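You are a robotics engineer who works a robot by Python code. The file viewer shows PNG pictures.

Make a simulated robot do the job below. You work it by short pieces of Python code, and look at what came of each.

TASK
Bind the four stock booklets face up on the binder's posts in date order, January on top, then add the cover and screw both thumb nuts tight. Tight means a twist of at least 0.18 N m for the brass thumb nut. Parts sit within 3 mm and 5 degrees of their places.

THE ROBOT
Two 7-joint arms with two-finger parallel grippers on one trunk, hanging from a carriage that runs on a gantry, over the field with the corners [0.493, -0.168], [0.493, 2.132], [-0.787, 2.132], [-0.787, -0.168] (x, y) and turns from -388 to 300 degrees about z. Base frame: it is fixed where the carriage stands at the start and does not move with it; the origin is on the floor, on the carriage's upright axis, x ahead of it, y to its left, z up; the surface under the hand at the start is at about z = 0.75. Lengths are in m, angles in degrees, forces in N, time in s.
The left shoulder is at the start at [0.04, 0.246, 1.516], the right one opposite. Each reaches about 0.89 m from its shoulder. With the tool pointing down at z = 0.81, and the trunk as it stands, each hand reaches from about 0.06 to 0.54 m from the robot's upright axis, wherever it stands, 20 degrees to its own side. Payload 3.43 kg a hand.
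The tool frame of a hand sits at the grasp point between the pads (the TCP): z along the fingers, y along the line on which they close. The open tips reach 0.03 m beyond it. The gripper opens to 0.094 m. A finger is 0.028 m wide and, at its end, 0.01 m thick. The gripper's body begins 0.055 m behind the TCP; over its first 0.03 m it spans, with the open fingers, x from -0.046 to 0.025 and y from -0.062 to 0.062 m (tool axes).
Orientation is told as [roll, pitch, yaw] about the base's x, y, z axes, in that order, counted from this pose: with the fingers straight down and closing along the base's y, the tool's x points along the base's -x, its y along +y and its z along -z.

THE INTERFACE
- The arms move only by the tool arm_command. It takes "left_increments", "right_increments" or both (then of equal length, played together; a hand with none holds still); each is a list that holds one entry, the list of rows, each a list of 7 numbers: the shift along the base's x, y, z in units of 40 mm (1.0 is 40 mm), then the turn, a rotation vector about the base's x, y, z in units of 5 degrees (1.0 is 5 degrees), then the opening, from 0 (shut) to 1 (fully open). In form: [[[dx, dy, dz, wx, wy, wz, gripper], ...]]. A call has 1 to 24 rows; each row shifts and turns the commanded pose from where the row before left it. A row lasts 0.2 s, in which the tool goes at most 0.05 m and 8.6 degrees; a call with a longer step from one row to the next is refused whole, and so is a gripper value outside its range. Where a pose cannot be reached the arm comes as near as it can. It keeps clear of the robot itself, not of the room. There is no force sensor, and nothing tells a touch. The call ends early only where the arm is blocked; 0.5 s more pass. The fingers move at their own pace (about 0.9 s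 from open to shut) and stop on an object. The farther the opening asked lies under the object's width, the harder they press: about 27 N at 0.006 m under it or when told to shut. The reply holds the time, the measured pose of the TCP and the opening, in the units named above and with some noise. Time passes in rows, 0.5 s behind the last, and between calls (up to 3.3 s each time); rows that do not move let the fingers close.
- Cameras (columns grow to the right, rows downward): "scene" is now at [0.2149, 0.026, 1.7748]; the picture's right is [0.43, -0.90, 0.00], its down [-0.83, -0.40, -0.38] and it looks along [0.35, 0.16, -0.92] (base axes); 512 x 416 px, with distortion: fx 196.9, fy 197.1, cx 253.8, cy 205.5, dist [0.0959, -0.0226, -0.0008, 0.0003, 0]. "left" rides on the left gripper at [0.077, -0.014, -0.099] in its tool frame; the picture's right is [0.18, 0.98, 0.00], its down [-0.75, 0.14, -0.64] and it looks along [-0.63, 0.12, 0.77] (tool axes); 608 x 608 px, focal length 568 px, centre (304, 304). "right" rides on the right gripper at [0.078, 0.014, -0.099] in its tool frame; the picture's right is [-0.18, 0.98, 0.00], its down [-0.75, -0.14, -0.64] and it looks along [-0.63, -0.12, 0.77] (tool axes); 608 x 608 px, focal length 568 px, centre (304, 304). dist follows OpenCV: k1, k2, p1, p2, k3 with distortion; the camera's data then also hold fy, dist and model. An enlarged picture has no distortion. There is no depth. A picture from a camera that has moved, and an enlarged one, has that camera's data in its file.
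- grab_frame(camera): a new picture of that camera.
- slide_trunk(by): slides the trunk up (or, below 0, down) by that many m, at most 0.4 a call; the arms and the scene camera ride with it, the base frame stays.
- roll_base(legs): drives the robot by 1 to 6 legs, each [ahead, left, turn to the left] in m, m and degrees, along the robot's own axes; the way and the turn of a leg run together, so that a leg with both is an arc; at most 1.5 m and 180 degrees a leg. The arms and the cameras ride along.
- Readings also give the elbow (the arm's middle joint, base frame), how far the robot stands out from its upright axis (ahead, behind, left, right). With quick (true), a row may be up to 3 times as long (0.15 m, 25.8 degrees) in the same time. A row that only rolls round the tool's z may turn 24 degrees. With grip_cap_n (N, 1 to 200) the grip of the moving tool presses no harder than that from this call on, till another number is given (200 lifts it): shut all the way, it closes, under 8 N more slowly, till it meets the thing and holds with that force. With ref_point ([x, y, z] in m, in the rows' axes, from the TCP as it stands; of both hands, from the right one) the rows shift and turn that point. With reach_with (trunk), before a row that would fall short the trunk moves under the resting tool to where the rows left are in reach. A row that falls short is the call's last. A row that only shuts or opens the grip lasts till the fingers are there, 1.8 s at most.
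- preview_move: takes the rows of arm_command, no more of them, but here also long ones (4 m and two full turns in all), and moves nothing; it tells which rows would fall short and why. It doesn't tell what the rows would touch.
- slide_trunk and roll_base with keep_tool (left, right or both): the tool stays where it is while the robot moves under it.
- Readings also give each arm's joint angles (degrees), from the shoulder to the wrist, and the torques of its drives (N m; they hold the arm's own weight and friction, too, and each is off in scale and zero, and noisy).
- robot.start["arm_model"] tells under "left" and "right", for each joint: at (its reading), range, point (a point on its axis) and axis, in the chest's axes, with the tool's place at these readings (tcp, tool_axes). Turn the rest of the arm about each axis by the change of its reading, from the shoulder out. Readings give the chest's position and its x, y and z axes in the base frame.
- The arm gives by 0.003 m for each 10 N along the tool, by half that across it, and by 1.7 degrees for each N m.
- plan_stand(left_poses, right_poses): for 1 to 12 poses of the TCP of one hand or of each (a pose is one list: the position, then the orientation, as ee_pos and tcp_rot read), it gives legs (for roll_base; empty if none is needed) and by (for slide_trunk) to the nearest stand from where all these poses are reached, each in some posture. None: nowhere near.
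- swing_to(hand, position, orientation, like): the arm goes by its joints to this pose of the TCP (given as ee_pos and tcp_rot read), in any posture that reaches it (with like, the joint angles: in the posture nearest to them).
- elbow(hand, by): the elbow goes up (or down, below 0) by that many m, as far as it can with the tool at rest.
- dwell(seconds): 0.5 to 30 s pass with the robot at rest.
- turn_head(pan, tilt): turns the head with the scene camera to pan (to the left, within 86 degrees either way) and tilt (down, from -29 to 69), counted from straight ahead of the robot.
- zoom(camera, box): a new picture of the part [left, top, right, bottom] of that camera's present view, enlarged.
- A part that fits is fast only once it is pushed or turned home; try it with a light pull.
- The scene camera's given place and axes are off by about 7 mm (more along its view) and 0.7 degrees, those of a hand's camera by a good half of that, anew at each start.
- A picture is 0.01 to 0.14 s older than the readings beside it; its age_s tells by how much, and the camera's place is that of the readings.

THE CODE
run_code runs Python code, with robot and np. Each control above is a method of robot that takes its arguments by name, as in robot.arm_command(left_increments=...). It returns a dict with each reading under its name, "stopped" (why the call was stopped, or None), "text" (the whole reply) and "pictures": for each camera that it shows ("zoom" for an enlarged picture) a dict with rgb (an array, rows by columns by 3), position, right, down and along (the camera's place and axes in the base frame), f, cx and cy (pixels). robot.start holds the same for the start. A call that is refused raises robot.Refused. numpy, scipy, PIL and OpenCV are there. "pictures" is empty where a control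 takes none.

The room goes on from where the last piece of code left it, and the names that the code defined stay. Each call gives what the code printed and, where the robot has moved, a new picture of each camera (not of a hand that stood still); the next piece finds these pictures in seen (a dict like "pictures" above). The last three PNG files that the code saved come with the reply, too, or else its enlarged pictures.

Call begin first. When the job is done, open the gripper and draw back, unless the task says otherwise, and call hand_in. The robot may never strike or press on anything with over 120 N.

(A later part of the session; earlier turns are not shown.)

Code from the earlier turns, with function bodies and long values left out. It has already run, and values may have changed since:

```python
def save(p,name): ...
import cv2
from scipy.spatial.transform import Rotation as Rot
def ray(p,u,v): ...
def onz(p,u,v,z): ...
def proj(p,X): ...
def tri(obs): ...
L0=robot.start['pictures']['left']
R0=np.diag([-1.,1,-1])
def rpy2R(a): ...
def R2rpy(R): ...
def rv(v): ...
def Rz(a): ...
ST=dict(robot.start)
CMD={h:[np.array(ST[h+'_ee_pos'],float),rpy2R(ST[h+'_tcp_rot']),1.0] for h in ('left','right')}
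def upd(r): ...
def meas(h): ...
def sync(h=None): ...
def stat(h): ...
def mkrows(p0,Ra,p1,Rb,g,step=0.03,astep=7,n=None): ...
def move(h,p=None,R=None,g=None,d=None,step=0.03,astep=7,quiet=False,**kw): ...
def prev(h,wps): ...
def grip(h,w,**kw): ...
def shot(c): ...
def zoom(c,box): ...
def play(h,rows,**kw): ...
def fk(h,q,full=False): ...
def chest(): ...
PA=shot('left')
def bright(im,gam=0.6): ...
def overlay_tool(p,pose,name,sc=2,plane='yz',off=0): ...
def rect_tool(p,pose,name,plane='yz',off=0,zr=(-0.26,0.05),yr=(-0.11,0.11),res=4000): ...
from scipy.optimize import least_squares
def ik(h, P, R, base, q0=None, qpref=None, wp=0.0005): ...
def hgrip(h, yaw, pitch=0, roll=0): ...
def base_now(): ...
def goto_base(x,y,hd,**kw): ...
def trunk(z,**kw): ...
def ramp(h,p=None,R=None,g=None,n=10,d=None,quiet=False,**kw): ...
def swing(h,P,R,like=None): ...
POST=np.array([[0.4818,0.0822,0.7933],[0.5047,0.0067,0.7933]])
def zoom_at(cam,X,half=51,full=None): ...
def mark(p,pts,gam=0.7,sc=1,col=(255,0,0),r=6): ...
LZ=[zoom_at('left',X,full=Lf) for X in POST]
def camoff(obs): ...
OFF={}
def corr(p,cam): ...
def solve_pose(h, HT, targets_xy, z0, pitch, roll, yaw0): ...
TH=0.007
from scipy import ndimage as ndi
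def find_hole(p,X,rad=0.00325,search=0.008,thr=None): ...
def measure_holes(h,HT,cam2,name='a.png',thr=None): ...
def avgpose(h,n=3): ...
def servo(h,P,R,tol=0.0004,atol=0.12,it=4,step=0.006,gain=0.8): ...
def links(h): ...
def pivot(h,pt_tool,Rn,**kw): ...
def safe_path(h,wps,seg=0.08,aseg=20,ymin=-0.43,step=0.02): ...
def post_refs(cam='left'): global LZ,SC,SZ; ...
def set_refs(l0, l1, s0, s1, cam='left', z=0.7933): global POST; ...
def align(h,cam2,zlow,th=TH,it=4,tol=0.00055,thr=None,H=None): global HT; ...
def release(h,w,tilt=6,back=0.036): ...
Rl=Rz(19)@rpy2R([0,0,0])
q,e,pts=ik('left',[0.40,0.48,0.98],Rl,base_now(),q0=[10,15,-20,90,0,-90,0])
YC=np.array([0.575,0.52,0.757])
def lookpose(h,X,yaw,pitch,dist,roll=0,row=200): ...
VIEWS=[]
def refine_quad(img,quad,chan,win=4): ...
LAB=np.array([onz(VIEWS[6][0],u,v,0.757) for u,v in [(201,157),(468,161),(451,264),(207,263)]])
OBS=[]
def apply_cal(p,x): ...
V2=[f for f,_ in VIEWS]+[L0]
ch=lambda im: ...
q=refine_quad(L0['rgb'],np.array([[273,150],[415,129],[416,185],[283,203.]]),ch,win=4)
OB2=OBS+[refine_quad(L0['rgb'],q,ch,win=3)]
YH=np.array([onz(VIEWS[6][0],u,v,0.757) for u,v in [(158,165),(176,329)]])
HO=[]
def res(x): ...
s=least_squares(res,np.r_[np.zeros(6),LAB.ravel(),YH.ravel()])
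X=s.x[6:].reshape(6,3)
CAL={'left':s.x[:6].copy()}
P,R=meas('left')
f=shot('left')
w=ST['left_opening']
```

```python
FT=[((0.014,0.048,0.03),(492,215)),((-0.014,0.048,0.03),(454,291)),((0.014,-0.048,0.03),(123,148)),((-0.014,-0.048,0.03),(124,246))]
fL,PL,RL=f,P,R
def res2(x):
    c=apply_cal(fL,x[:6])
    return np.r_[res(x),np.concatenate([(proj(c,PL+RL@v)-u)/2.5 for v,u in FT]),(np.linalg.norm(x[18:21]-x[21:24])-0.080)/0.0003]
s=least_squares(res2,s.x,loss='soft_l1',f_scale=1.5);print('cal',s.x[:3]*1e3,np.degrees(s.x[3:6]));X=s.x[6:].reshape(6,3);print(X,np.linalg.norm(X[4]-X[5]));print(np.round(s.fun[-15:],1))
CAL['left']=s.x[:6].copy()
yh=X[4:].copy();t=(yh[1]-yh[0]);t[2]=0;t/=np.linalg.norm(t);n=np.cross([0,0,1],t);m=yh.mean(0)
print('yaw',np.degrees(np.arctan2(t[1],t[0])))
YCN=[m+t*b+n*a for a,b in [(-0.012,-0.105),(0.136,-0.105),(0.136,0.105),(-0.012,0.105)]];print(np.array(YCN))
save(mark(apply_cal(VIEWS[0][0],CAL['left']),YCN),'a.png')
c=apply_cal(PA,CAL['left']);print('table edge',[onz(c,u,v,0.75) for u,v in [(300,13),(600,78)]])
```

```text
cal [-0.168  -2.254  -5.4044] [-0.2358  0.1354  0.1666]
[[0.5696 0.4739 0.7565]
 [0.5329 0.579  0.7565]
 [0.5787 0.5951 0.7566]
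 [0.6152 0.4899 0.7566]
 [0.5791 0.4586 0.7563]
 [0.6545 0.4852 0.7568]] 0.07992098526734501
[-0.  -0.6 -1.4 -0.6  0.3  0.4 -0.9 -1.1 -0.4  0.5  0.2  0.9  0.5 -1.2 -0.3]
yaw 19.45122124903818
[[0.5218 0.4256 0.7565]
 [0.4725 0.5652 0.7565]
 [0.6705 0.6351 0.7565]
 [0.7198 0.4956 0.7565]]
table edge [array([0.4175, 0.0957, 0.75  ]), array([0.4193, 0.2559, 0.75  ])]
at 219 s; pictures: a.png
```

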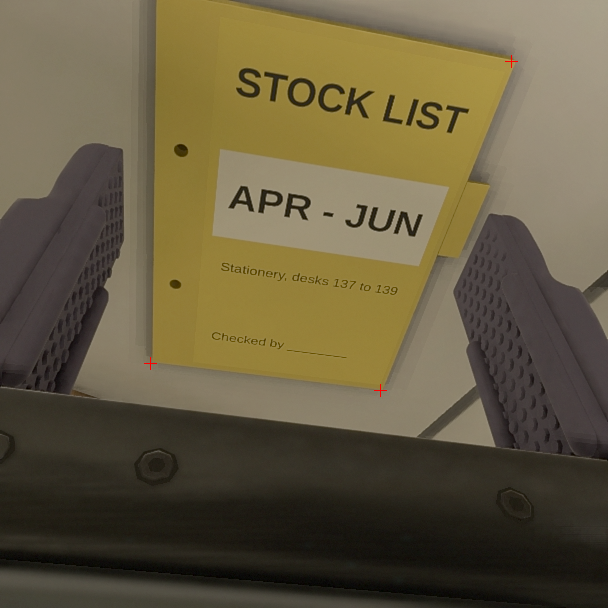

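```python
tY=t.copy();Rl=Rz(19.45)@R0
Pb=(YCN[2]+YCN[3])/2+tY*0.024;Pb[2]=0.7828
prev('left',[(Pb+[0,0,0.09],Rl),(Pb,Rl),(Pb-tY*0.13,Rl)])
ok=safe_path('left',[([0.60,0.54,0.89],Rl),(Pb+[0,0,0.06],Rl),(Pb+[0,0,0.012],Rl)],seg=0.2,aseg=40)
P,R=servo('left',Pb,Rl,it=3,step=0.004)
```

```text
every row is in reach
left pos [0.7166 0.5746 0.7967] rpy [0.1, 0.0, 19.4] open 0.0941 err mm [-1.2  1.3  1.9] deg [ 0.1  0.  -0. ] 
   q [46.8, 16.5, -76.5, 49.1, -59.6, -29.0, 124.0] tq [13.46, 0.58, 5.58, 4.8, 0.4, 0.02, -0.06] elb [0.5011, 0.7124, 1.1959]
servo 2 err mm [-0.21 -0.19  0.8 ] deg [ 0.09  0.03 -0.05] cmd-meas [ 1.6  0.5 -3.2]
at 229 s; pictures: scene, left
```

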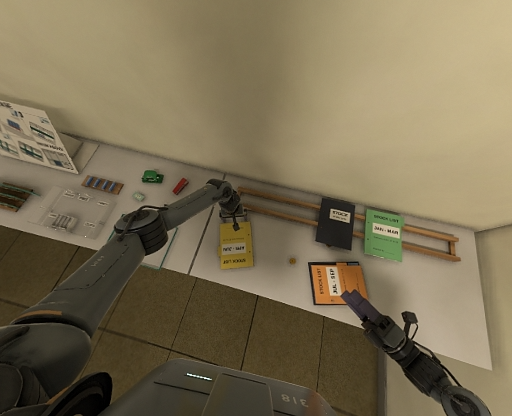

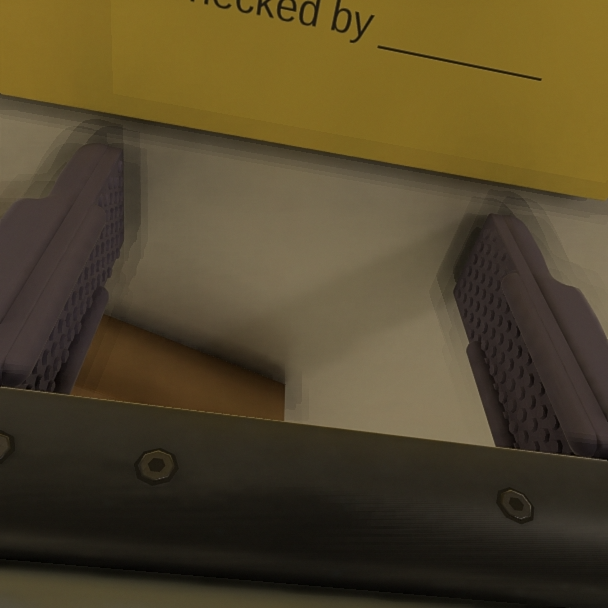

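```python
for k in range(5):
    P,R=meas('left');dz=np.clip(0.7826-P[2],-0.002,0.002)*0.8
    r=move('left',d=-tY*0.026+[0,0,dz],step=0.005,quiet=True);print(ST['left_ee_pos'],ST['left_joint torques'])
    if r.get('bad'): break
SZ=zoom_at('scene',[0.47,0.5,0.757],half=55);save(mark(SZ,[c-tY*0.12 for c in YCN],sc=2),'a.png')
```

```text
[0.6941, 0.5659, 0.7814] [12.58, 0.13, 5.59, 4.39, 0.18, -0.02, -0.12]
[0.6686, 0.5561, 0.7846] [11.83, 0.75, 6.11, 5.34, 0.22, -0.03, -0.09]
[0.6434, 0.548, 0.7826] [11.13, 1.14, 6.22, 5.61, 0.26, -0.05, -0.08]
[0.6193, 0.5397, 0.7809] [10.66, 0.71, 5.96, 5.44, 0.19, 0.06, -0.12]
[0.5962, 0.5324, 0.7835] [9.85, 1.13, 6.07, 5.92, 0.22, -0.07, -0.05]
at 237 s; pictures: scene, left, a.png
```

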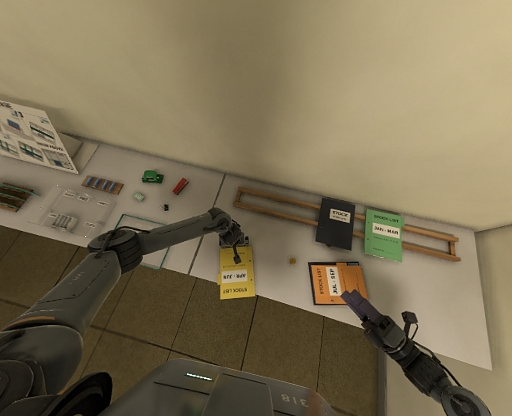

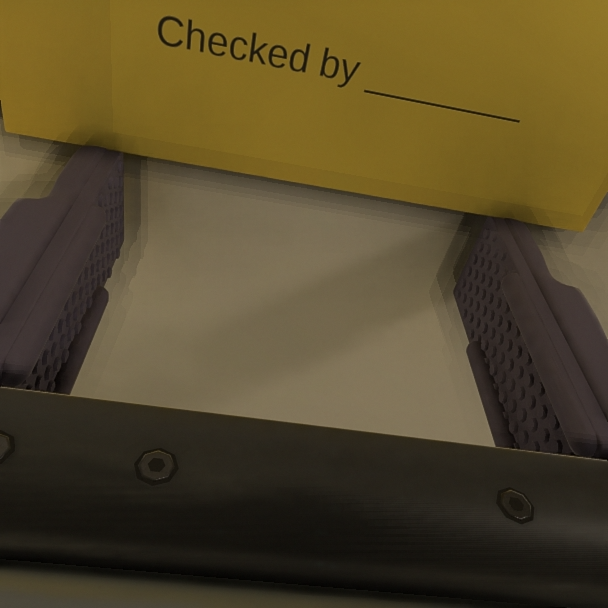

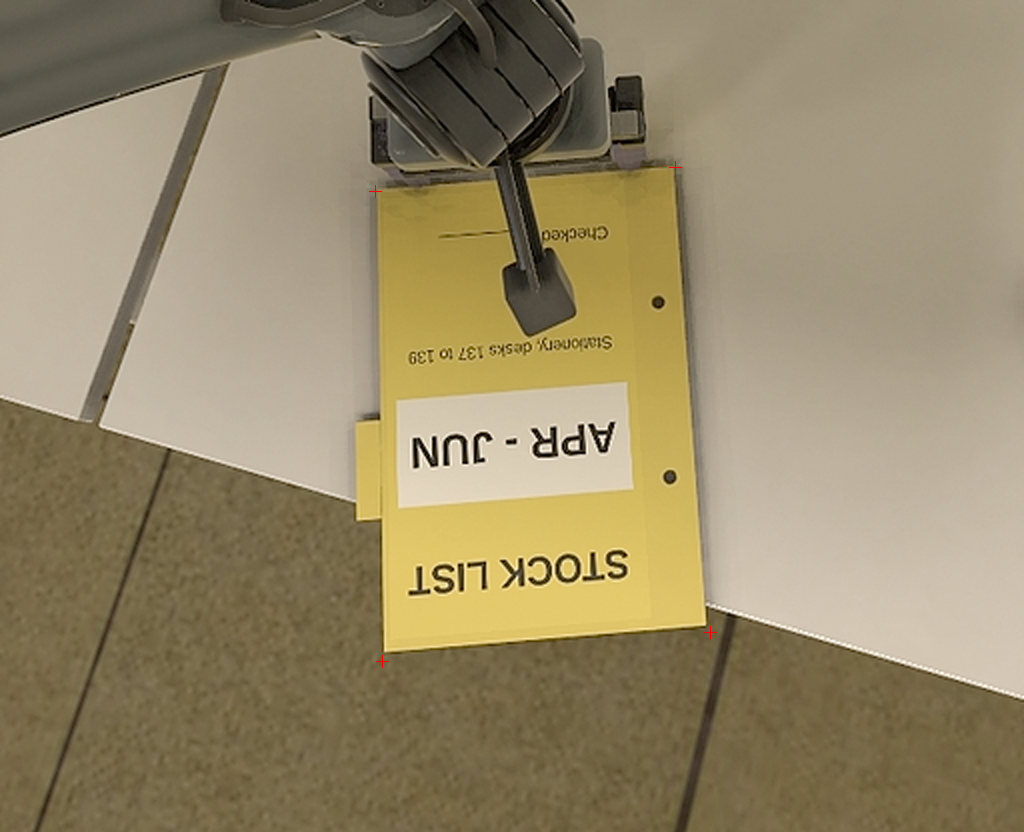

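```python
move('left',d=tY*0.006,quiet=True);move('left',d=[0,0,0.07],step=0.02)
P,R=lookpose('left',[0.42,0.49,0.757],15,0,0.27)
ok=safe_path('left',[(P,R)],seg=0.3);upd(robot.dwell(seconds=0.5));f=apply_cal(shot('left'),CAL['left'])
yh2=[]
for X in yh-tY*0.118:
    a=find_hole(f,X);yh2.append(onz(f,a[1]+.5,a[2]+.5,0.7566))
yh2=np.array(yh2);t=(yh2[1]-yh2[0]);t/=np.linalg.norm(t);n=np.cross([0,0,1],t);m=yh2.mean(0);yawY=np.degrees(np.arctan2(t[1],t[0]))
YCN=np.array([m+t*b+n*a for a,b in [(-0.012,-0.105),(0.136,-0.105),(0.136,0.105),(-0.012,0.105)]]);print(yh2,yawY,YCN)
save(mark(f,YCN),'a.png')
PY=YCN[1]-n*0.022-t*0.005;PY[2]=0.7533;print(PY)
for b in [(-0.15,0.25,1.25,0),(-0.1,0.25,1.3,0),(-0.1,0.2,1.3,15),(-0.15,0.2,1.3,5)]:
    q,e,pts=ik('left',PY,hgrip('left',yawY,0),b,q0=[-20,15,-20,90,20,10,80]);print(b,np.round(q),round(e,3),pts[3],pts[4])
for b in [(0.3,0.04,1.34,45),(0.3,0.04,1.34,20),(0.28,0.04,1.34,0),(0.28,0.04,1.34,-10),(0.25,0.1,1.34,-10),(0.3,0.1,1.34,0)]:
    q,e,pts=ik('left',[0.569,0.184,0.806],hgrip('left',-73.5,3,6),b,q0=[-30,45,-10,80,-40,60,100]);print(b,np.round(q),round(e,3),pts[3],pts[4])
```

```text
left pos [0.6    0.5336 0.8519] rpy [0.0, -0.1, 19.4] open 0.0941 err mm [-2.3  1.2  1.6] deg [ 0.2 -0.  -0.2] 
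   q [39.7, 28.2, -75.1, 87.1, -72.7, -42.0, 150.7] tq [10.86, 0.79, 6.97, 5.91, 0.28, -0.04, -0.01] elb [0.4505, 0.7764, 1.1845]
!! ['left hand out of reach, approached as far as the arm can: row 9 (row 9: joint 5, 7 at its end (1 is at the shoulder); short by 0.02 m and 0.0 degrees)', "left joints allow a turn about the tool's z of: [360.0, 0.0]"]
left pos [0.4586 0.4932 0.8791] rpy [-0.2, 0.0, 16.7] open 0.0941 err mm [0. 0. 0.] deg [0. 0. 0.] 
   q [30.1, 29.6, -79.0, 109.2, -83.9, -54.7, 172.9] tq [7.57, 0.16, 5.07, 6.98, 0.27, -0.04, -0.04] elb [0.4095, 0.7776, 1.1561]
Traceback (most recent call last):
  File "code55", line 6, in <module>
    a=find_hole(f,X);yh2.append(onz(f,a[1]+.5,a[2]+.5,0.7566))
                                      ~^^^
TypeError: 'NoneType' object is not subscriptable
at 241 s; pictures: scene, left
```

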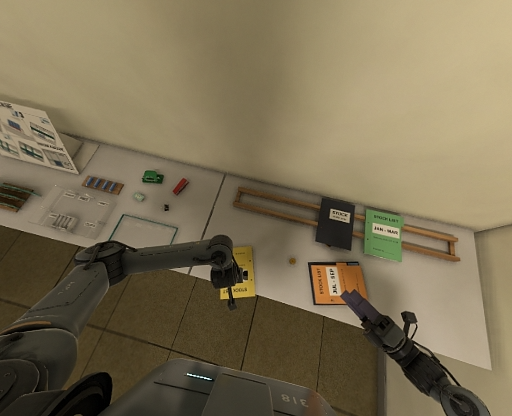

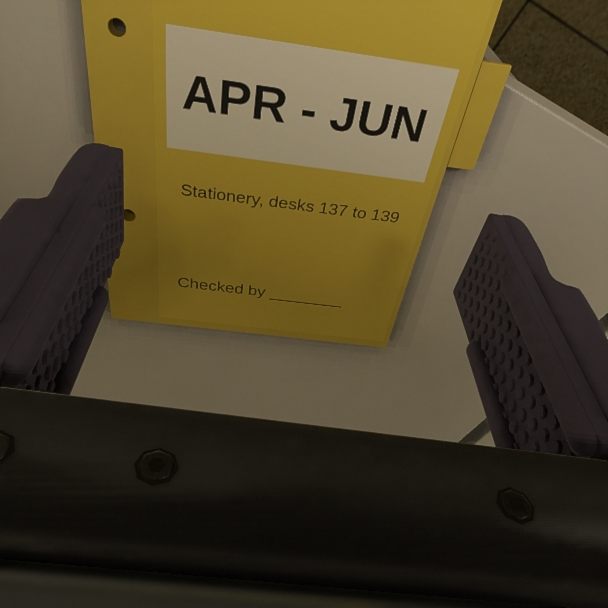

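```python
goto_base(0.155,0.35,5)
upd(robot.dwell(seconds=0.5));f=apply_cal(shot('left'),CAL['left'])
yh2=[]
for X in yh-tY*0.118:
    a=find_hole(f,X);yh2.append(onz(f,a[1]+.5,a[2]+.5,0.7566))
yh2=np.array(yh2);t=(yh2[1]-yh2[0]);t/=np.linalg.norm(t);n=np.cross([0,0,1],t);m=yh2.mean(0);yawY=np.degrees(np.arctan2(t[1],t[0]))
YCN=np.array([m+t*b+n*a for a,b in [(-0.012,-0.105),(0.136,-0.105),(0.136,0.105),(-0.012,0.105)]]);print(yh2,yawY,YCN)
save(mark(f,YCN),'a.png')
PY=YCN[1]-n*0.022-t*0.005;PY[2]=0.7533;print(PY)
for b in [(-0.15,0.25,1.25,0),(-0.1,0.25,1.3,0),(-0.1,0.2,1.3,15),(-0.15,0.2,1.3,5)]:
    q,e,pts=ik('left',PY,hgrip('left',yawY,0),b,q0=[-20,15,-20,90,20,10,80]);print(b,np.round(q),round(e,3),pts[3],pts[4])
for b in [(0.3,0.04,1.34,45),(0.3,0.04,1.34,20),(0.28,0.04,1.34,0),(0.28,0.04,1.34,-10),(0.25,0.1,1.34,-10),(0.3,0.1,1.34,0)]:
    q,e,pts=ik('left',[0.569,0.184,0.806],hgrip('left',-73.5,3,6),b,q0=[-30,45,-10,80,-40,60,100]);print(b,np.round(q),round(e,3),pts[3],pts[4])
```

```text
['robot x, y, heading: [0.1586, 0.3503, 5.0]', 'stands out: [0.351, 0.259, 0.455, 0.538]']
Traceback (most recent call last):
  File "code56", line 5, in <module>
    a=find_hole(f,X);yh2.append(onz(f,a[1]+.5,a[2]+.5,0.7566))
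                                      ~^^^
TypeError: 'NoneType' object is not subscriptable
at 243 s; pictures: scene, right, left
```

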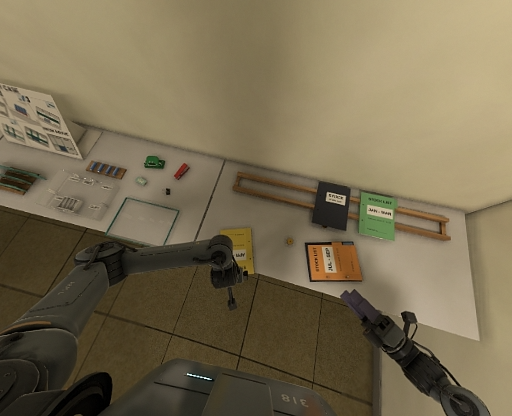

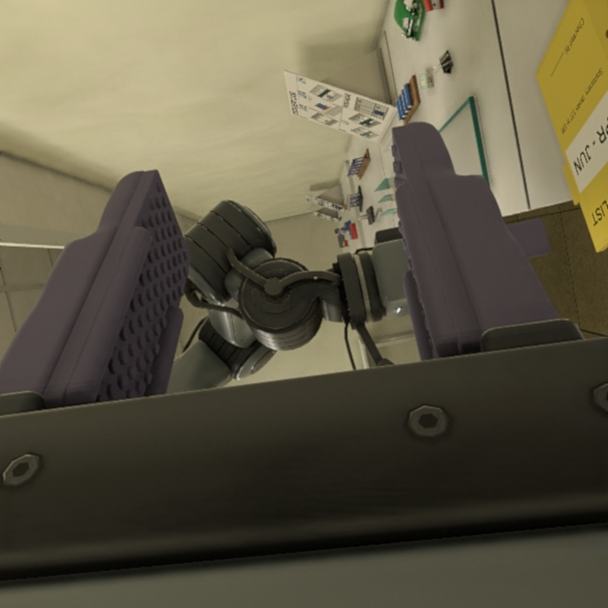

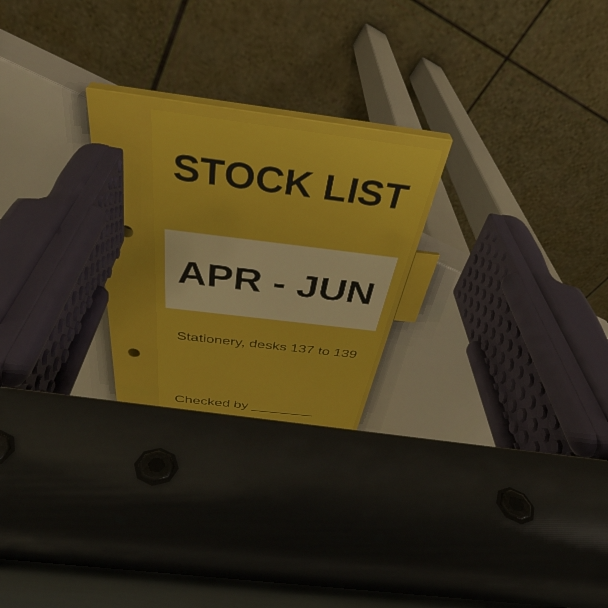

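```python
c0,c1=onz(f,87,89,0.7566),onz(f,452,139,0.7566);print(c0,c1,np.linalg.norm(c1-c0))
n=(c1-c0)/np.linalg.norm(c1-c0);t=np.cross(n,[0,0,1]);yawY=np.degrees(np.arctan2(t[1],t[0]));print(yawY)
print('edge',onz(f,30,43,0.75),onz(f,450,266,0.75))
PY=c1-n*0.022-t*0.005;PY[2]=0.7533;print(PY)
for b in [(-0.15,0.25,1.25,0),(-0.1,0.25,1.3,0),(-0.1,0.2,1.3,15),(-0.15,0.2,1.3,5)]:
    q,e,pts=ik('left',PY,hgrip('left',yawY,0),b,q0=[-20,15,-20,90,20,10,80]);print(b,np.round(q),round(e,3),pts[3],pts[4])
for b in [(0.3,0.04,1.34,45),(0.3,0.04,1.34,20),(0.28,0.04,1.34,0),(0.28,0.04,1.34,-10),(0.25,0.1,1.34,-10),(0.3,0.1,1.34,0)]:
    q,e,pts=ik('left',[0.569,0.184,0.806],hgrip('left',-73.5,3,6),b,q0=[-30,45,-10,80,-40,60,100]);print(b,np.round(q),round(e,3),pts[3],pts[4])
```

```text
[0.4088 0.3868 0.7566] [0.3599 0.5255 0.7566] 0.14711971219035191
19.416524983045278
edge [0.4046 0.3621 0.75  ] [0.4163 0.5684 0.75  ]
[0.3625 0.5031 0.7533]
(-0.15, 0.25, 1.25, 0) [ -4.   7. -30.  73.  51.  12. -69.] 0.001 [-0.1047  0.5243  0.911 ] [0.113  0.409  0.7683]
(-0.1, 0.25, 1.3, 0) [ -7.   4. -28.  65.  53.  21. -64.] 0.0 [-0.0744  0.5077  0.9603] [0.1187 0.4038 0.7786]
(-0.1, 0.2, 1.3, 15) [  1.   4. -33.  58.  41.  24. -66.] 0.001 [-0.0938  0.4607  0.9614] [0.1199 0.4042 0.782 ]
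(-0.15, 0.2, 1.3, 5) [  2.   3. -23.  57.  41.  24. -66.] 0.0 [-0.093   0.4604  0.9622] [0.1199 0.404  0.7818]
(0.3, 0.04, 1.34, 45) [  27.  -16.   72.    5.  -56. -101.  169.] 1.084 [0.311  0.3102 1.0458] [0.4547 0.337  0.8015]
(0.3, 0.04, 1.34, 20) [  32.    3. -106.   13.  -81.  112.  169.] 7.965 [0.4199 0.3294 1.0466] [0.5599 0.36   0.8006]
(0.28, 0.04, 1.34, 0) [ 25.  19. -92.  26. -81. 112. 169.] 7.152 [0.4606 0.3653 1.0404] [0.5799 0.3601 0.782 ]
(0.28, 0.04, 1.34, -10) [ 18.  26. -83.  33. -81. 112. 169.] 6.627 [0.4853 0.3783 1.0399] [0.5875 0.3595 0.7749]
(0.25, 0.1, 1.34, -10) [ 21.  16. -80.  22. -81. 112. 169.] 7.107 [0.4653 0.3771 1.0297] [0.578  0.3586 0.7689]
(0.3, 0.1, 1.34, 0) [ 22.  11. -89.  22. -81. 112. 169.] 7.043 [0.4691 0.381  1.0271] [0.5782 0.358  0.7652]
at 243 s; pictures: none, as the robot has not moved
```

```python
for b in [(0.3,0.04,1.34,45),(0.3,0.04,1.34,20),(0.28,0.04,1.34,0),(0.28,0.04,1.34,-10),(0.25,0.1,1.34,-10),(0.3,0.1,1.34,0),(0.3,0.1,1.34,-15)]:
    q,e,pts=ik('left',[0.569,0.184,0.806],hgrip('left',-73.5,3,6),b,q0=[-30,45,-10,80,-40,60,-100]);print(b,np.round(q),round(e,3),pts[3],pts[4])
stat('right');stat('left')
```

```text
(0.3, 0.04, 1.34, 45) [ 39.   8. -93.  47. -45.  59. -95.] 0.0 [0.2933 0.4067 1.0766] [0.5041 0.4005 0.8853]
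(0.3, 0.04, 1.34, 20) [  14.   31.  -56.   69.  -50.   44. -102.] 0.0 [0.2864 0.4597 1.0499] [0.5055 0.419  0.8727]
(0.28, 0.04, 1.34, 0) [  -9.   38.  -33.   80.  -42.   44. -100.] 0.0 [0.3023 0.4833 1.0632] [0.504  0.4181 0.8732]
(0.28, 0.04, 1.34, -10) [ -23.   39.  -22.   84.  -37.   46. -100.] 0.0 [0.3201 0.4897 1.079 ] [0.5047 0.4161 0.8751]
(0.25, 0.1, 1.34, -10) [-16.  34. -26.  83. -34.  40. -98.] 0.0 [0.3098 0.5213 1.0559] [0.5001 0.4212 0.8693]
(0.3, 0.1, 1.34, 0) [ -12.   34.  -35.   84.  -38.   38. -101.] 0.0 [0.3064 0.5206 1.0498] [0.502  0.4239 0.8668]
(0.3, 0.1, 1.34, -15) [ -29.   34.  -21.   89.  -31.   41. -101.] 0.0 [0.3375 0.53   1.0744] [0.5035 0.4209 0.8704]
right pos [0.4055 0.0807 1.0365] rpy [-84.7, 0.3, 144.7] open 0.0562 err mm [-1.8  0.   0. ] deg [0. 0. 0.] 
   q [-57.7, 30.8, 23.1, 116.1, -43.3, 39.0, -81.5] tq [-4.73, 5.65, 5.23, 5.85, 0.15, 0.91, 0.26] elb [0.009, -0.0966, 1.2424]
left pos [0.3736 0.4643 0.8778] rpy [-0.2, 0.0, 16.7] open 0.0941 err mm [-0.7 -0.8  0.2] deg [-0.1 -0.  -0. ] 
   q [30.1, 29.6, -79.0, 109.1, -83.7, -54.7, 172.7] tq [7.15, 0.79, 5.36, 7.24, 0.33, -0.06, -0.06] elb [0.3257, 0.7515, 1.1577]
at 243 s; pictures: none, as the robot has not moved
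```

```python
goto_base(-0.14,0.22,5)
Ry_=hgrip('left',yawY,0)
Pq=PY-t*0.07;Pq[2]=0.92
q,e,pts=ik('left',Pq,Ry_,base_now(),q0=[-5,15,-20,70,40,20,-66]);print(np.round(q),e,pts[3])
swing('left',Pq,Ry_,like=q)
trunk(1.30)
move('left',p=PY-t*0.07,R=Ry_,g=0.35,step=0.015)
r=upd(robot.turn_head(pan=20,tilt=69))
```

```text
['robot x, y, heading: [-0.1428, 0.2166, 5.2]', 'stands out: [0.351, 0.259, 0.455, 0.538]']
[-13.   7. -29.  81.  46.  17. -73.] 2.5669271052022682e-05 [-0.1757  0.4866  1.0848]
[]
left pos [0.2953 0.4801 0.9193] rpy [90.0, -0.1, -70.6] open 0.0941 err mm [0. 0. 0.] deg [0. 0. 0.] 
   q [-12.7, 7.3, -29.0, 80.7, 46.6, 16.9, -72.7] tq [4.2, -0.8, 0.76, 8.99, 0.89, 0.84, -0.06] elb [-0.173, 0.4871, 1.0859]
chest [-0.1434, 0.215, 1.3014]
left pos [0.2984 0.4809 0.7529] rpy [89.7, 0.0, -70.6] open 0.0331 err mm [ 1.9  1.  -0.4] deg [-0.1  0.3 -0. ] 
   q [-8.9, 3.1, -26.1, 67.2, 45.4, 24.3, -68.5] tq [4.49, -1.15, 0.16, 8.36, 1.09, 0.69, -0.06] elb [-0.1484, 0.4663, 0.9649]
at 256 s; pictures: scene, right, left
```

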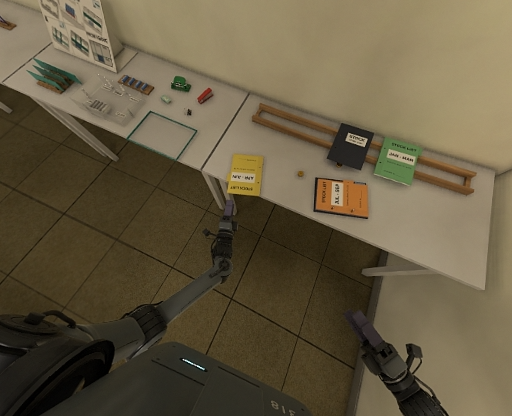

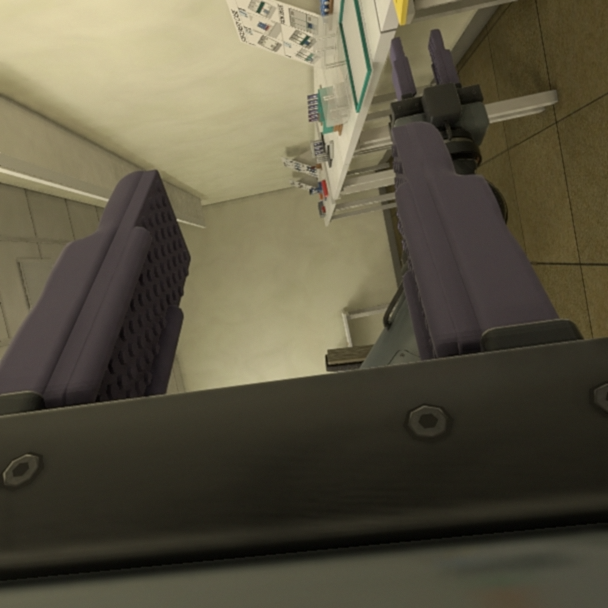

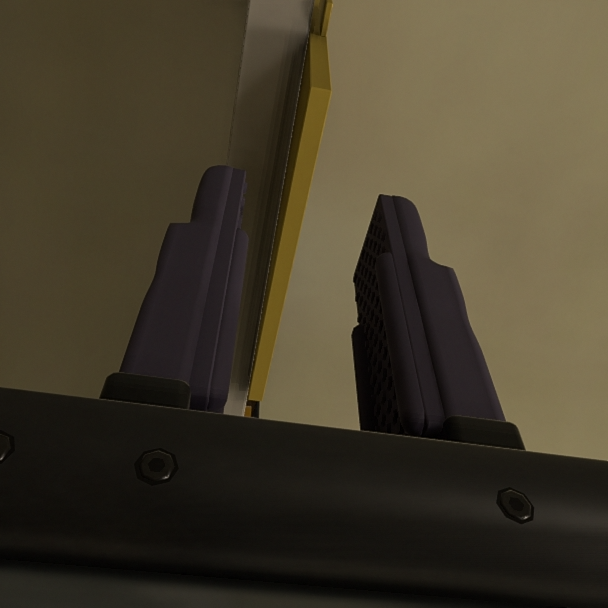

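```python
P,R=servo('left',PY-t*0.02,Ry_,it=2,step=0.01)
move('left',d=t*0.02+(PY-t*0.02-P)*0.8,step=0.005)
f=apply_cal(shot('left'),CAL['left']);save(mark(f,[c1]),'a.png')
P,R=meas('left');print('corner in tool',R.T@(c1-P))
ramp('left',g=0.0,n=8)
move('left',d=[0,0,0.04],step=0.006)
```

```text
servo 1 err mm [-0.7   0.52 -0.3 ] deg [ 0.13 -0.06 -0.02] cmd-meas [-1.5 -0.4  2. ]
left pos [0.363  0.504  0.7539] rpy [90.2, -0.1, -70.6] open 0.0331 err mm [ 2.1  1.2 -1.3] deg [-0.1 -0.  -0. ] 
   q [0.9, 1.9, -23.3, 56.9, 42.0, 24.6, -67.0] tq [6.48, -1.57, 0.45, 8.36, 1.14, 0.62, -0.1] elb [-0.0917, 0.4676, 0.9607]
corner in tool [0.0213 0.0027 0.0043]
left pos [0.363  0.504  0.7539] rpy [90.3, -0.1, -70.6] open 0.0062 err mm [ 2.1  1.2 -1.3] deg [-0.1 -0.1 -0. ] 
   q [1.0, 1.9, -23.3, 56.7, 42.0, 24.8, -66.9] tq [6.1, -1.55, 0.68, 7.14, 0.94, 0.3, -0.06] elb [-0.0917, 0.4676, 0.9607]
left pos [0.3616 0.5017 0.7926] rpy [89.9, 0.2, -70.6] open 0.0062 err mm [ 0.7 -1.1 -2.6] deg [ 0.1  0.4 -0. ] 
   q [-2.9, 5.6, -25.5, 70.0, 42.0, 16.4, -70.9] tq [6.7, -0.31, 0.69, 9.86, 1.28, 1.06, -0.04] elb [-0.1161, 0.4821, 0.9633]
at 266 s; pictures: scene, left, a.png
```

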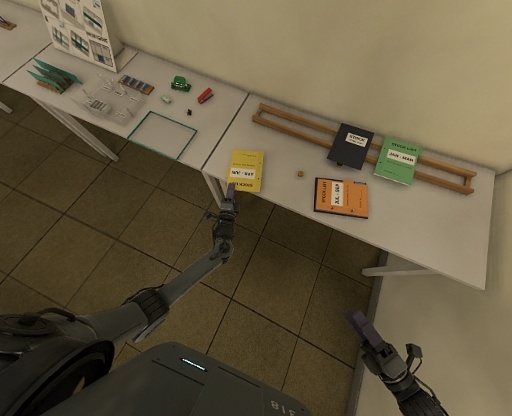

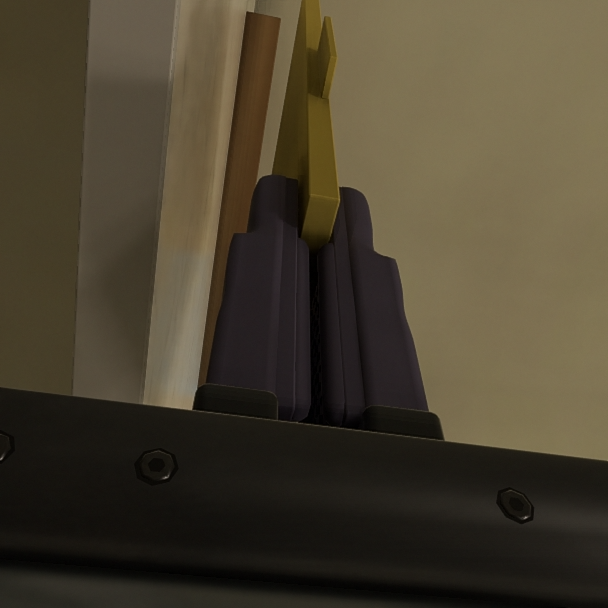

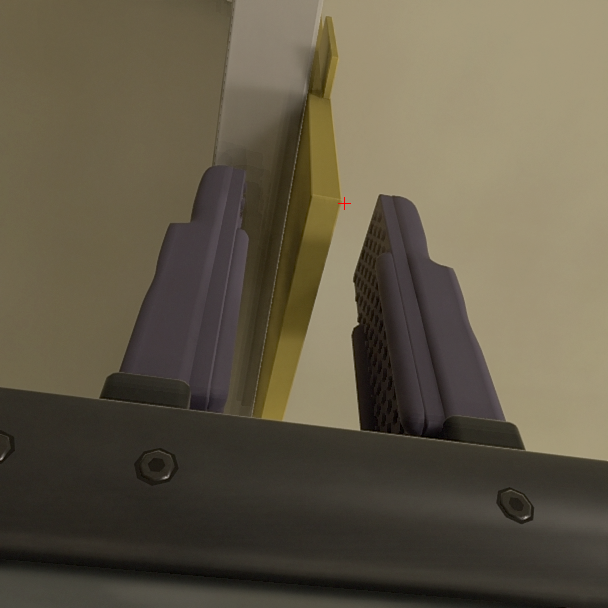

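```python
bx,by,_,bh=base_now();B=np.array([bx,by,0])
wps=[([0.33,0.49,0.88],hgrip('left',15,0)),(B+Rz(bh)@[0.36,0.20,0.88],hgrip('left',bh-78,0))]
prev('left',wps)
ok=safe_path('left',wps,seg=0.15,aseg=40)
trunk(1.34)
if ok:
    goto_base(0.28,0.10,5)
    r=upd(robot.turn_head(pan=-10,tilt=69))
stat('left');stat('right')
```

```text
every row is in reach
left pos [0.1977 0.4493 0.8788] rpy [89.8, 0.4, -162.6] open 0.0062 err mm [ 0.6  1.1 -1.2] deg [ 0.3 -0.3  0.2] 
   q [5.8, 58.8, -49.3, 92.7, -17.9, 52.9, -64.8] tq [6.15, 13.02, 7.64, 6.95, 1.34, 1.07, 0.02] elb [-0.1094, 0.7413, 1.1053]
chest [-0.1423, 0.2155, 1.3387]
['robot x, y, heading: [0.2956, 0.1065, 5.7]', 'stands out: [0.437, 0.26, 0.604, 0.538]']
left pos [0.6325 0.3369 0.9157] rpy [89.8, 0.3, -162.3] open 0.0062 err mm [ 0.9  0.7 -1.3] deg [-0.   0.  -0.1] 
   q [5.8, 59.0, -49.5, 93.1, -17.2, 52.7, -64.3] tq [6.31, 13.37, 7.15, 6.7, 1.29, 1.09, -0.04] elb [0.3229, 0.6359, 1.1472]
right pos [ 0.5445 -0.1637  0.9566] rpy [-84.7, 0.2, 145.1] open 0.0562 err mm [-0.8 -0.1  1.4] deg [-0.1 -0.1 -0.3] 
   q [-57.8, 30.7, 23.3, 116.3, -43.4, 38.9, -81.4] tq [-4.61, 4.99, 4.88, 5.55, 0.17, 0.93, 0.25] elb [0.1474, -0.3433, 1.1603]
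at 278 s; pictures: scene, right, left
```

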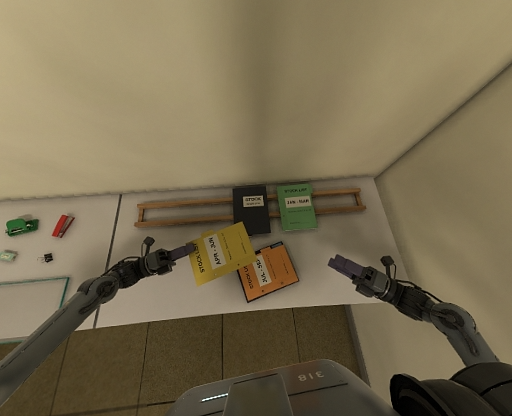

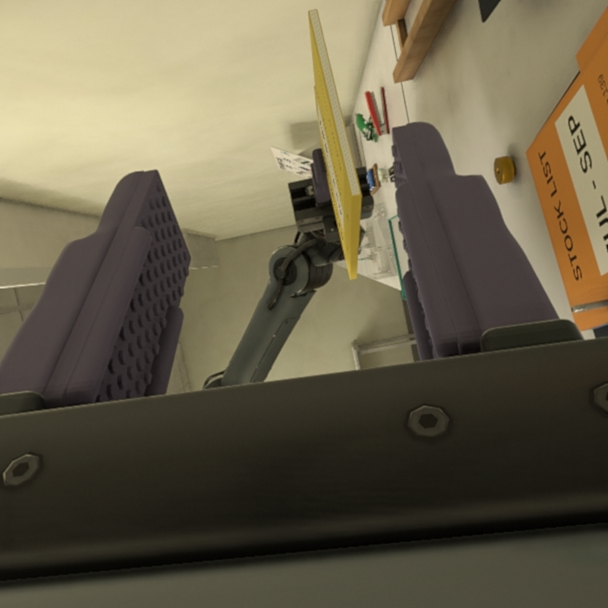

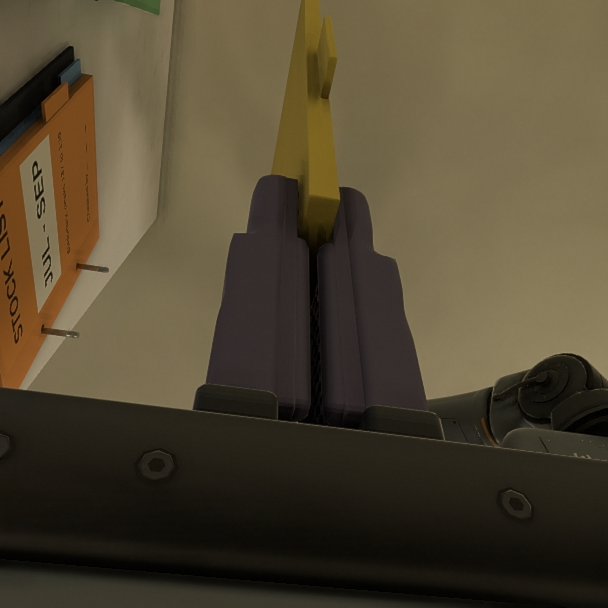

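```python
def lookR(h,X,R,dist,row=200,col=290):
    s=1 if h=='left' else -1
    along=np.array([-0.63,0.12*s,0.77]);down=np.array([-0.75,0.14*s,-0.64]);right=np.array([0.18*s,0.98,0])
    d=along+down*(row-304)/568+right*(col-304)/568;d/=np.linalg.norm(d)
    cam=np.asarray(X)-dist*(R@d);return cam-R@np.array([0.077,-0.014*s,-0.099])
Rr=hgrip('right',35,40)
Pr=lookR('right',POST.mean(0),Rr,0.36);print(Pr)
print(ik('right',Pr,Rr,base_now(),q0=ST['right_joint angles']))
prev('right',[(Pr,Rr)])
```

```text
[ 0.399  -0.1386  0.9097]
(array([-63.    , -20.    ,  49.4826, 130.6889, -78.636 ,  -1.205 , -96.2443]), np.float64(0.8173368304181049), array([[ 0.3531, -0.0621,  1.338 ],
       [ 0.3604, -0.1347,  1.338 ],
       [ 0.2723, -0.1085,  1.2947],
       [ 0.0708, -0.0696,  1.1717],
       [ 0.2417, -0.2765,  1.0766],
       [ 0.2887, -0.2366,  1.0285],
       [ 0.3212, -0.2088,  0.9938]]))
right hand would fall short: row 6 (row 6: the arm would meet the robot's body; short by 0.025 m and 6.0 degrees; another posture of the arm reaches the last pose; with reach_with the robot looks for a place from which the rows are in reach)
at 278 s; pictures: scene
```

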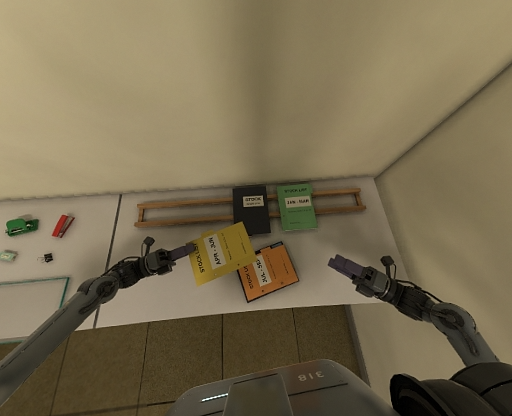

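```python
Rr=hgrip('right',72,40)
Pr=lookR('right',POST.mean(0),Rr,0.37);print(Pr)
print(ik('right',Pr,Rr,base_now(),q0=ST['right_joint angles']))
r=prev('right',[(Pr,Rr)])
if 'every row' in r['text']:
    CMD['right'][2]=1.0
    ok=safe_path('right',[(Pr,Rr)],aseg=12,ymin=-0.41)
    OFF['right']=np.zeros(3)
    post_refs('right')
```

```text
[ 0.5301 -0.1672  0.9144]
(array([-56.746 ,  42.1875,  27.0541, 124.9213, -57.8976,   6.9056, -76.9846]), np.float64(4.854523486283933e-05), array([[ 0.3531, -0.0621,  1.338 ],
       [ 0.3604, -0.1347,  1.338 ],
       [ 0.3044, -0.2088,  1.2967],
       [ 0.1982, -0.3901,  1.1823],
       [ 0.4666, -0.3559,  1.0935],
       [ 0.4851, -0.3056,  1.0365],
       [ 0.4981, -0.2655,  1.0012]]))
every row is in reach
right pos [ 0.5301 -0.1677  0.9154] rpy [-50.0, 0.4, 161.8] open 0.0938 err mm [-0.  -0.5  1. ] deg [-0.1 -0.4 -0.2] 
   q [-55.9, 42.2, 26.3, 125.3, -57.5, 6.2, -76.6] tq [-2.82, 5.65, 5.86, 5.01, 0.38, 0.61, 0.23] elb [0.1947, -0.395, 1.1817]
at 282 s; pictures: scene, right, a.png
```

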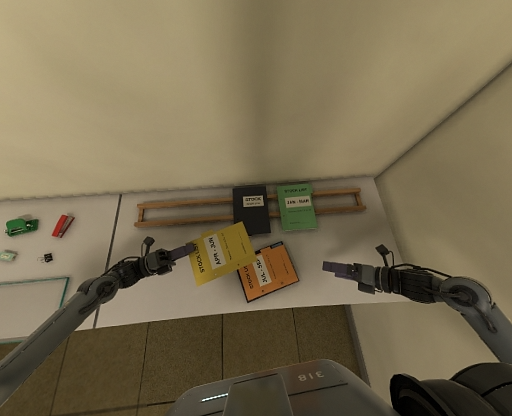

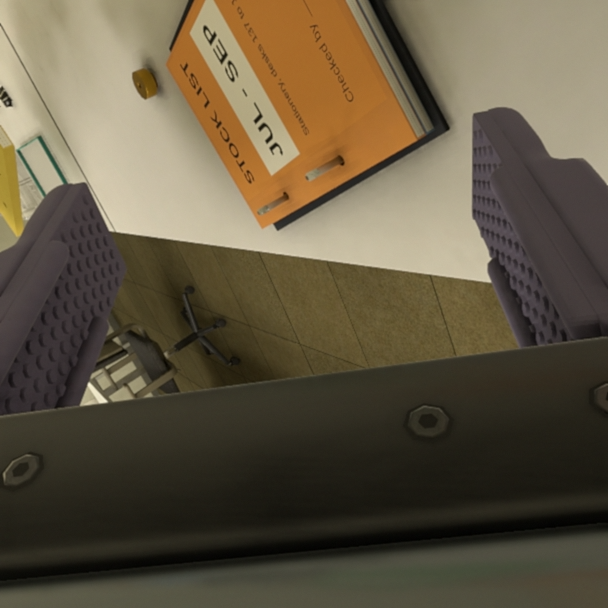

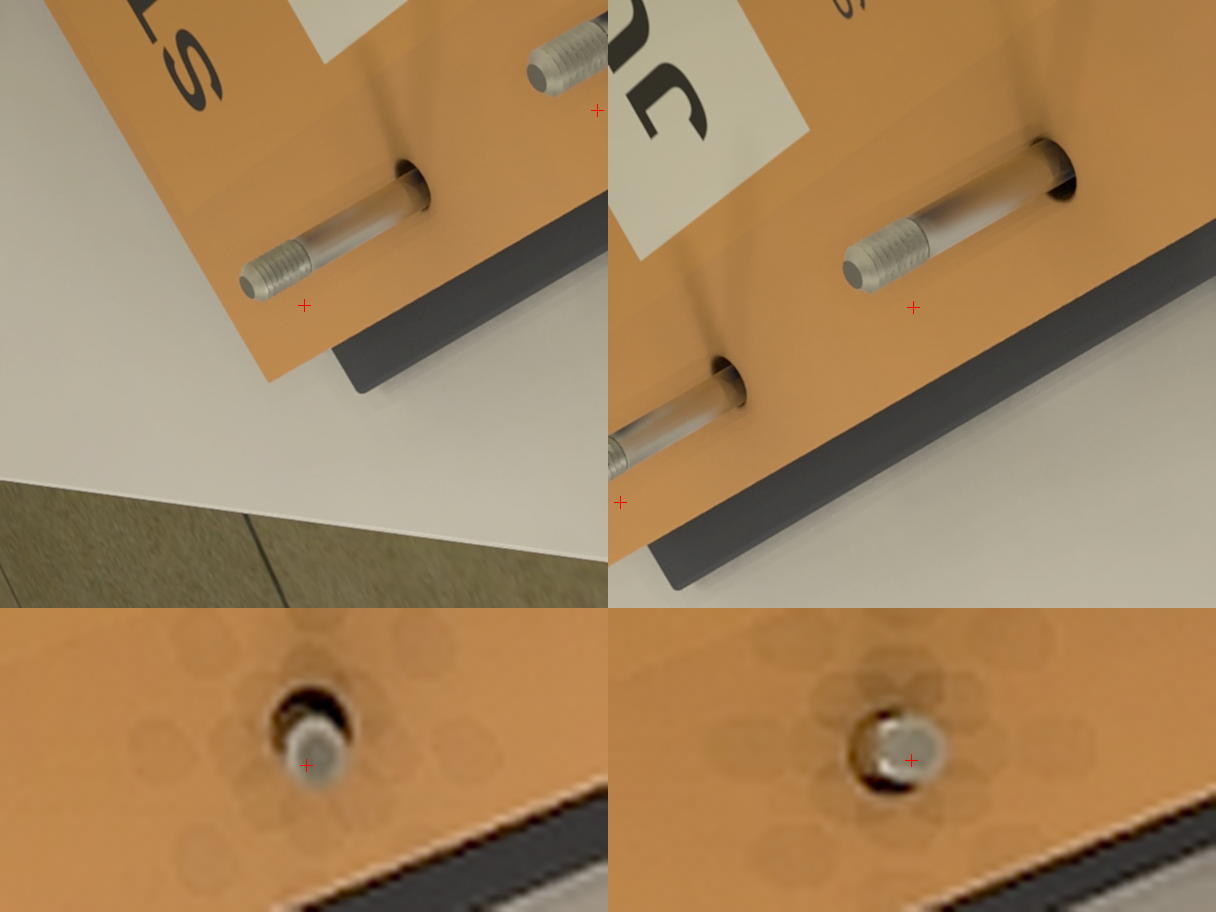

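```python
def set_refs2(l0,l1,s0,s1,cam,z=0.7933):
    global POST
    us=[(np.array([s[0]-608*i,s[1]-608])+0.5)/8-0.5+[SC[i][0]-38,SC[i][1]-19] for i,s in enumerate([s0,s1])]
    OFF['scene'],ds=camoff([(SZ,*us[i],POST[i]) for i in range(2)])
    POST=np.array([onz(corr(SZ,'scene'),*us[i],z) for i in range(2)])
    OFF[cam],d2=camoff([(LZ[0],l0[0],l0[1],POST[0]),(LZ[1],l1[0]-608,l1[1],POST[1])]);print(POST,np.linalg.norm(POST[0]-POST[1]),np.array(ds)*1e3,np.array(d2)*1e3)
set_refs2((247,287.5),(853,274.5),(316,758),(916,749),'right')
HT=np.array([[-0.114,0.002,0.070],[-0.114,0.002,0.150]])
Pt,Rt,yaw=solve_pose('left',HT-[0,TH,0],POST,0.822,3,6,-73);print(Pt,yaw)
prev('left',[(Pt+[0,0,0.04],Rt),(Pt,Rt),(Pt-[0,0,0.04],Rt)])
ok=safe_path('left',[(Pt+[0,0,0.03],Rt),(Pt,Rt)],step=0.012)
P,R=avgpose('left')
H,zs,sz=measure_holes('left',HT,'right')
```

```text
[[0.482  0.0817 0.7933]
 [0.5047 0.0061 0.7933]] 0.07894138824892744 [[ 0.8041  0.2638 -0.0404]
 [ 0.4594 -0.0988  0.0089]] [[-4.6251 -3.293  -4.4602]
 [-4.7299 -3.0115 -3.0822]]
[0.5702 0.1807 0.8425] -73.31092690052718
every row is in reach
left pos [0.5701 0.181  0.8403] rpy [86.8, 6.0, -163.6] open 0.0062 err mm [-0.1  0.3 -2.2] deg [0.2 0.  0. ] 
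   q [4.0, 43.9, -61.3, 92.5, -13.9, 36.7, -81.4] tq [4.49, 6.74, 4.81, 9.01, 1.02, 1.11, -0.03] elb [0.3223, 0.5686, 1.0752]
hole 0 [0.4846 0.0832 0.8293] res [array([0. , 0.2]), array([-0., -0.])] dia mm 7.0 8.2 vs pred mm [3.4 1.3 2.4]
hole 1 [0.5071 0.0077 0.8232] res [array([0.8, 1.7]), array([-0.1, -0.3])] dia mm 7.1 8.1 vs pred mm [3.  2.3 0.7]
at 290 s; pictures: scene, left, a.png
```

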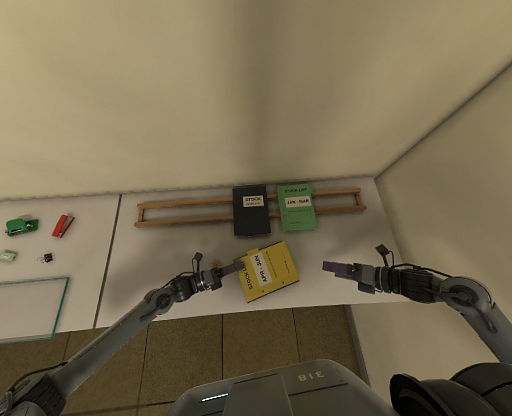

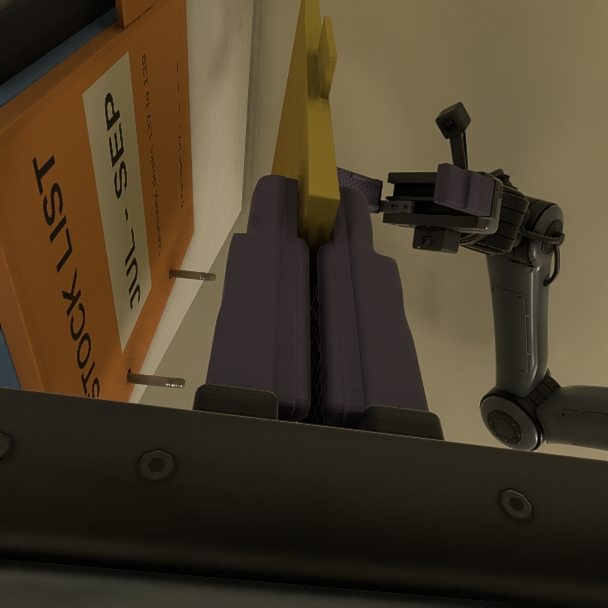

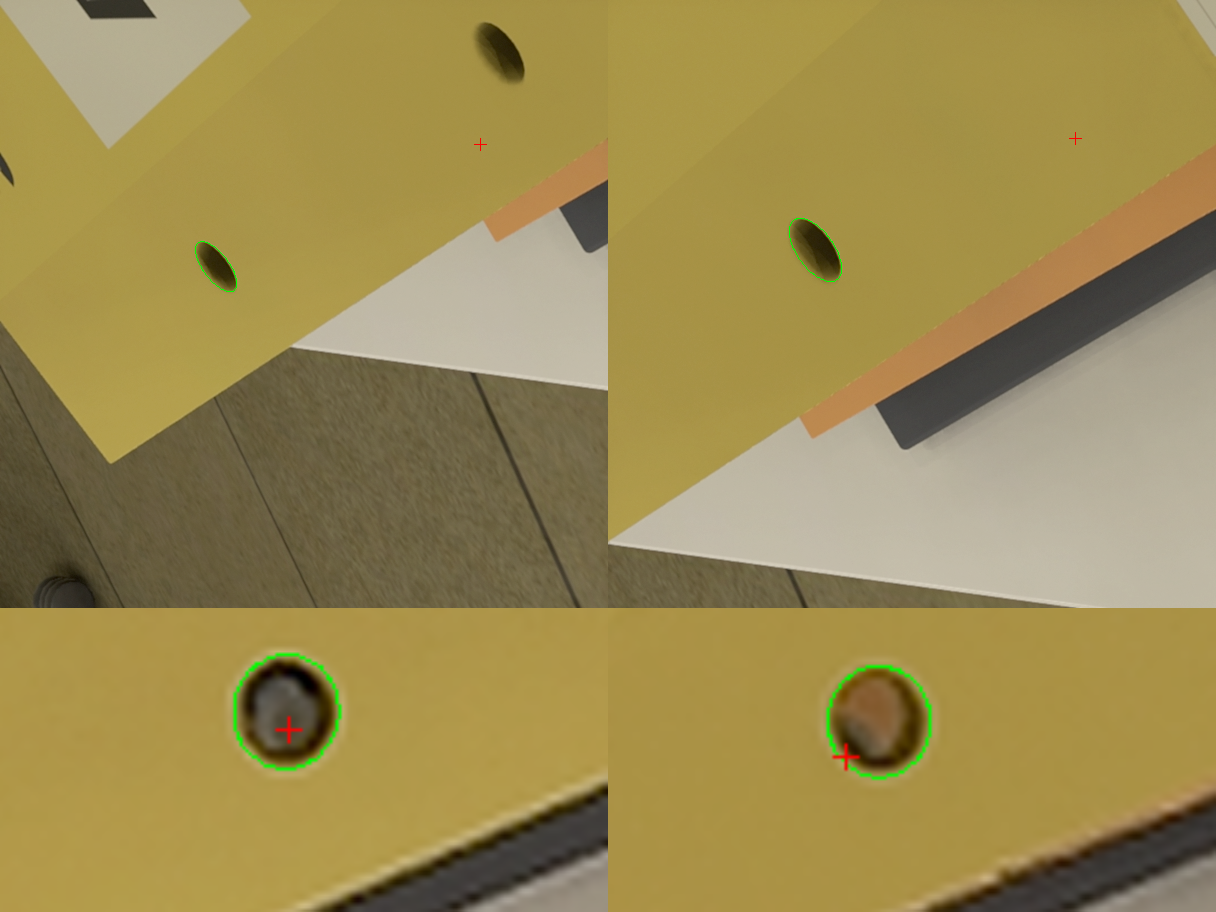

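```python
print(align('left','right',0.7962,H=H));stat('left')
print('nut1 in tool',meas('left')[1].T@(np.array([0.589,0.257,0.764])-meas('left')[0]))
```

```text
bottom err mm [[3.12, 2.05, 29.07], [3.0, 2.15, 22.92]]
hole 0 [0.4835 0.0805 0.8095] res [array([-0.1,  0.2]), array([-0., -0.])] dia mm 7.0 8.2 vs pred mm [ 1.2 -1.  -1.2]
hole 1 [0.5061 0.005  0.8033] res [array([0.4, 1.3]), array([-0. , -0.2])] dia mm 7.1 8.1 vs pred mm [ 1.3 -0.9 -1.3]
 bottom err mm [[2.07, -0.67, 9.22], [1.97, -0.5, 3.02]]
hole 0 [0.481  0.0824 0.8091] res [array([-0.2,  0. ]), array([0., 0.])] dia mm 7.0 8.2 vs pred mm [-0.4  0.7  0.1]
hole 1 [0.5036 0.0068 0.8029] res [array([0.2, 0.8]), array([-0. , -0.1])] dia mm 7.0 8.1 vs pred mm [-0.4  0.6  0.1]
 bottom err mm [[-0.47, 1.23, 8.82], [-0.57, 1.29, 2.66]]
hole 0 [0.4808 0.081  0.8098] res [array([-0.2,  0. ]), array([0., 0.])] dia mm 7.0 8.2 vs pred mm [0.  0.9 1.3]
hole 1 [0.5034 0.0054 0.8037] res [array([0.3, 1.1]), array([-0. , -0.2])] dia mm 7.0 8.3 vs pred mm [0.  0.9 1.3]
 bottom err mm [[-0.66, -0.2, 9.55], [-0.73, -0.13, 3.4]]
hole 0 [0.4812 0.0812 0.8088] res [array([-0.1,  0. ]), array([-0., -0.])] dia mm 7.0 8.3 vs pred mm [ 0.4  0.2 -1.5]
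hole 1 [0.5039 0.0057 0.8026] res [array([0.2, 0.7]), array([-0. , -0.1])] dia mm 7.1 8.2 vs pred mm [ 0.5  0.2 -1.6]
 bottom err mm [[-0.24, 0.05, 8.54], [-0.27, 0.2, 2.35]]
True
left pos [0.5654 0.1782 0.8214] rpy [86.8, 5.9, -163.6] open 0.0062 err mm [-0.6 -0.1 -0.7] deg [ 0.1  0.1 -0.1] 
   q [4.4, 41.8, -62.6, 88.1, -13.9, 38.7, -83.0] tq [4.88, 6.03, 4.64, 8.46, 0.84, 1.2, -0.03] elb [0.3263, 0.5584, 1.0677]
nut1 in tool [ 0.0388 -0.0655 -0.0654]
at 298 s; pictures: scene, left, a.png
```

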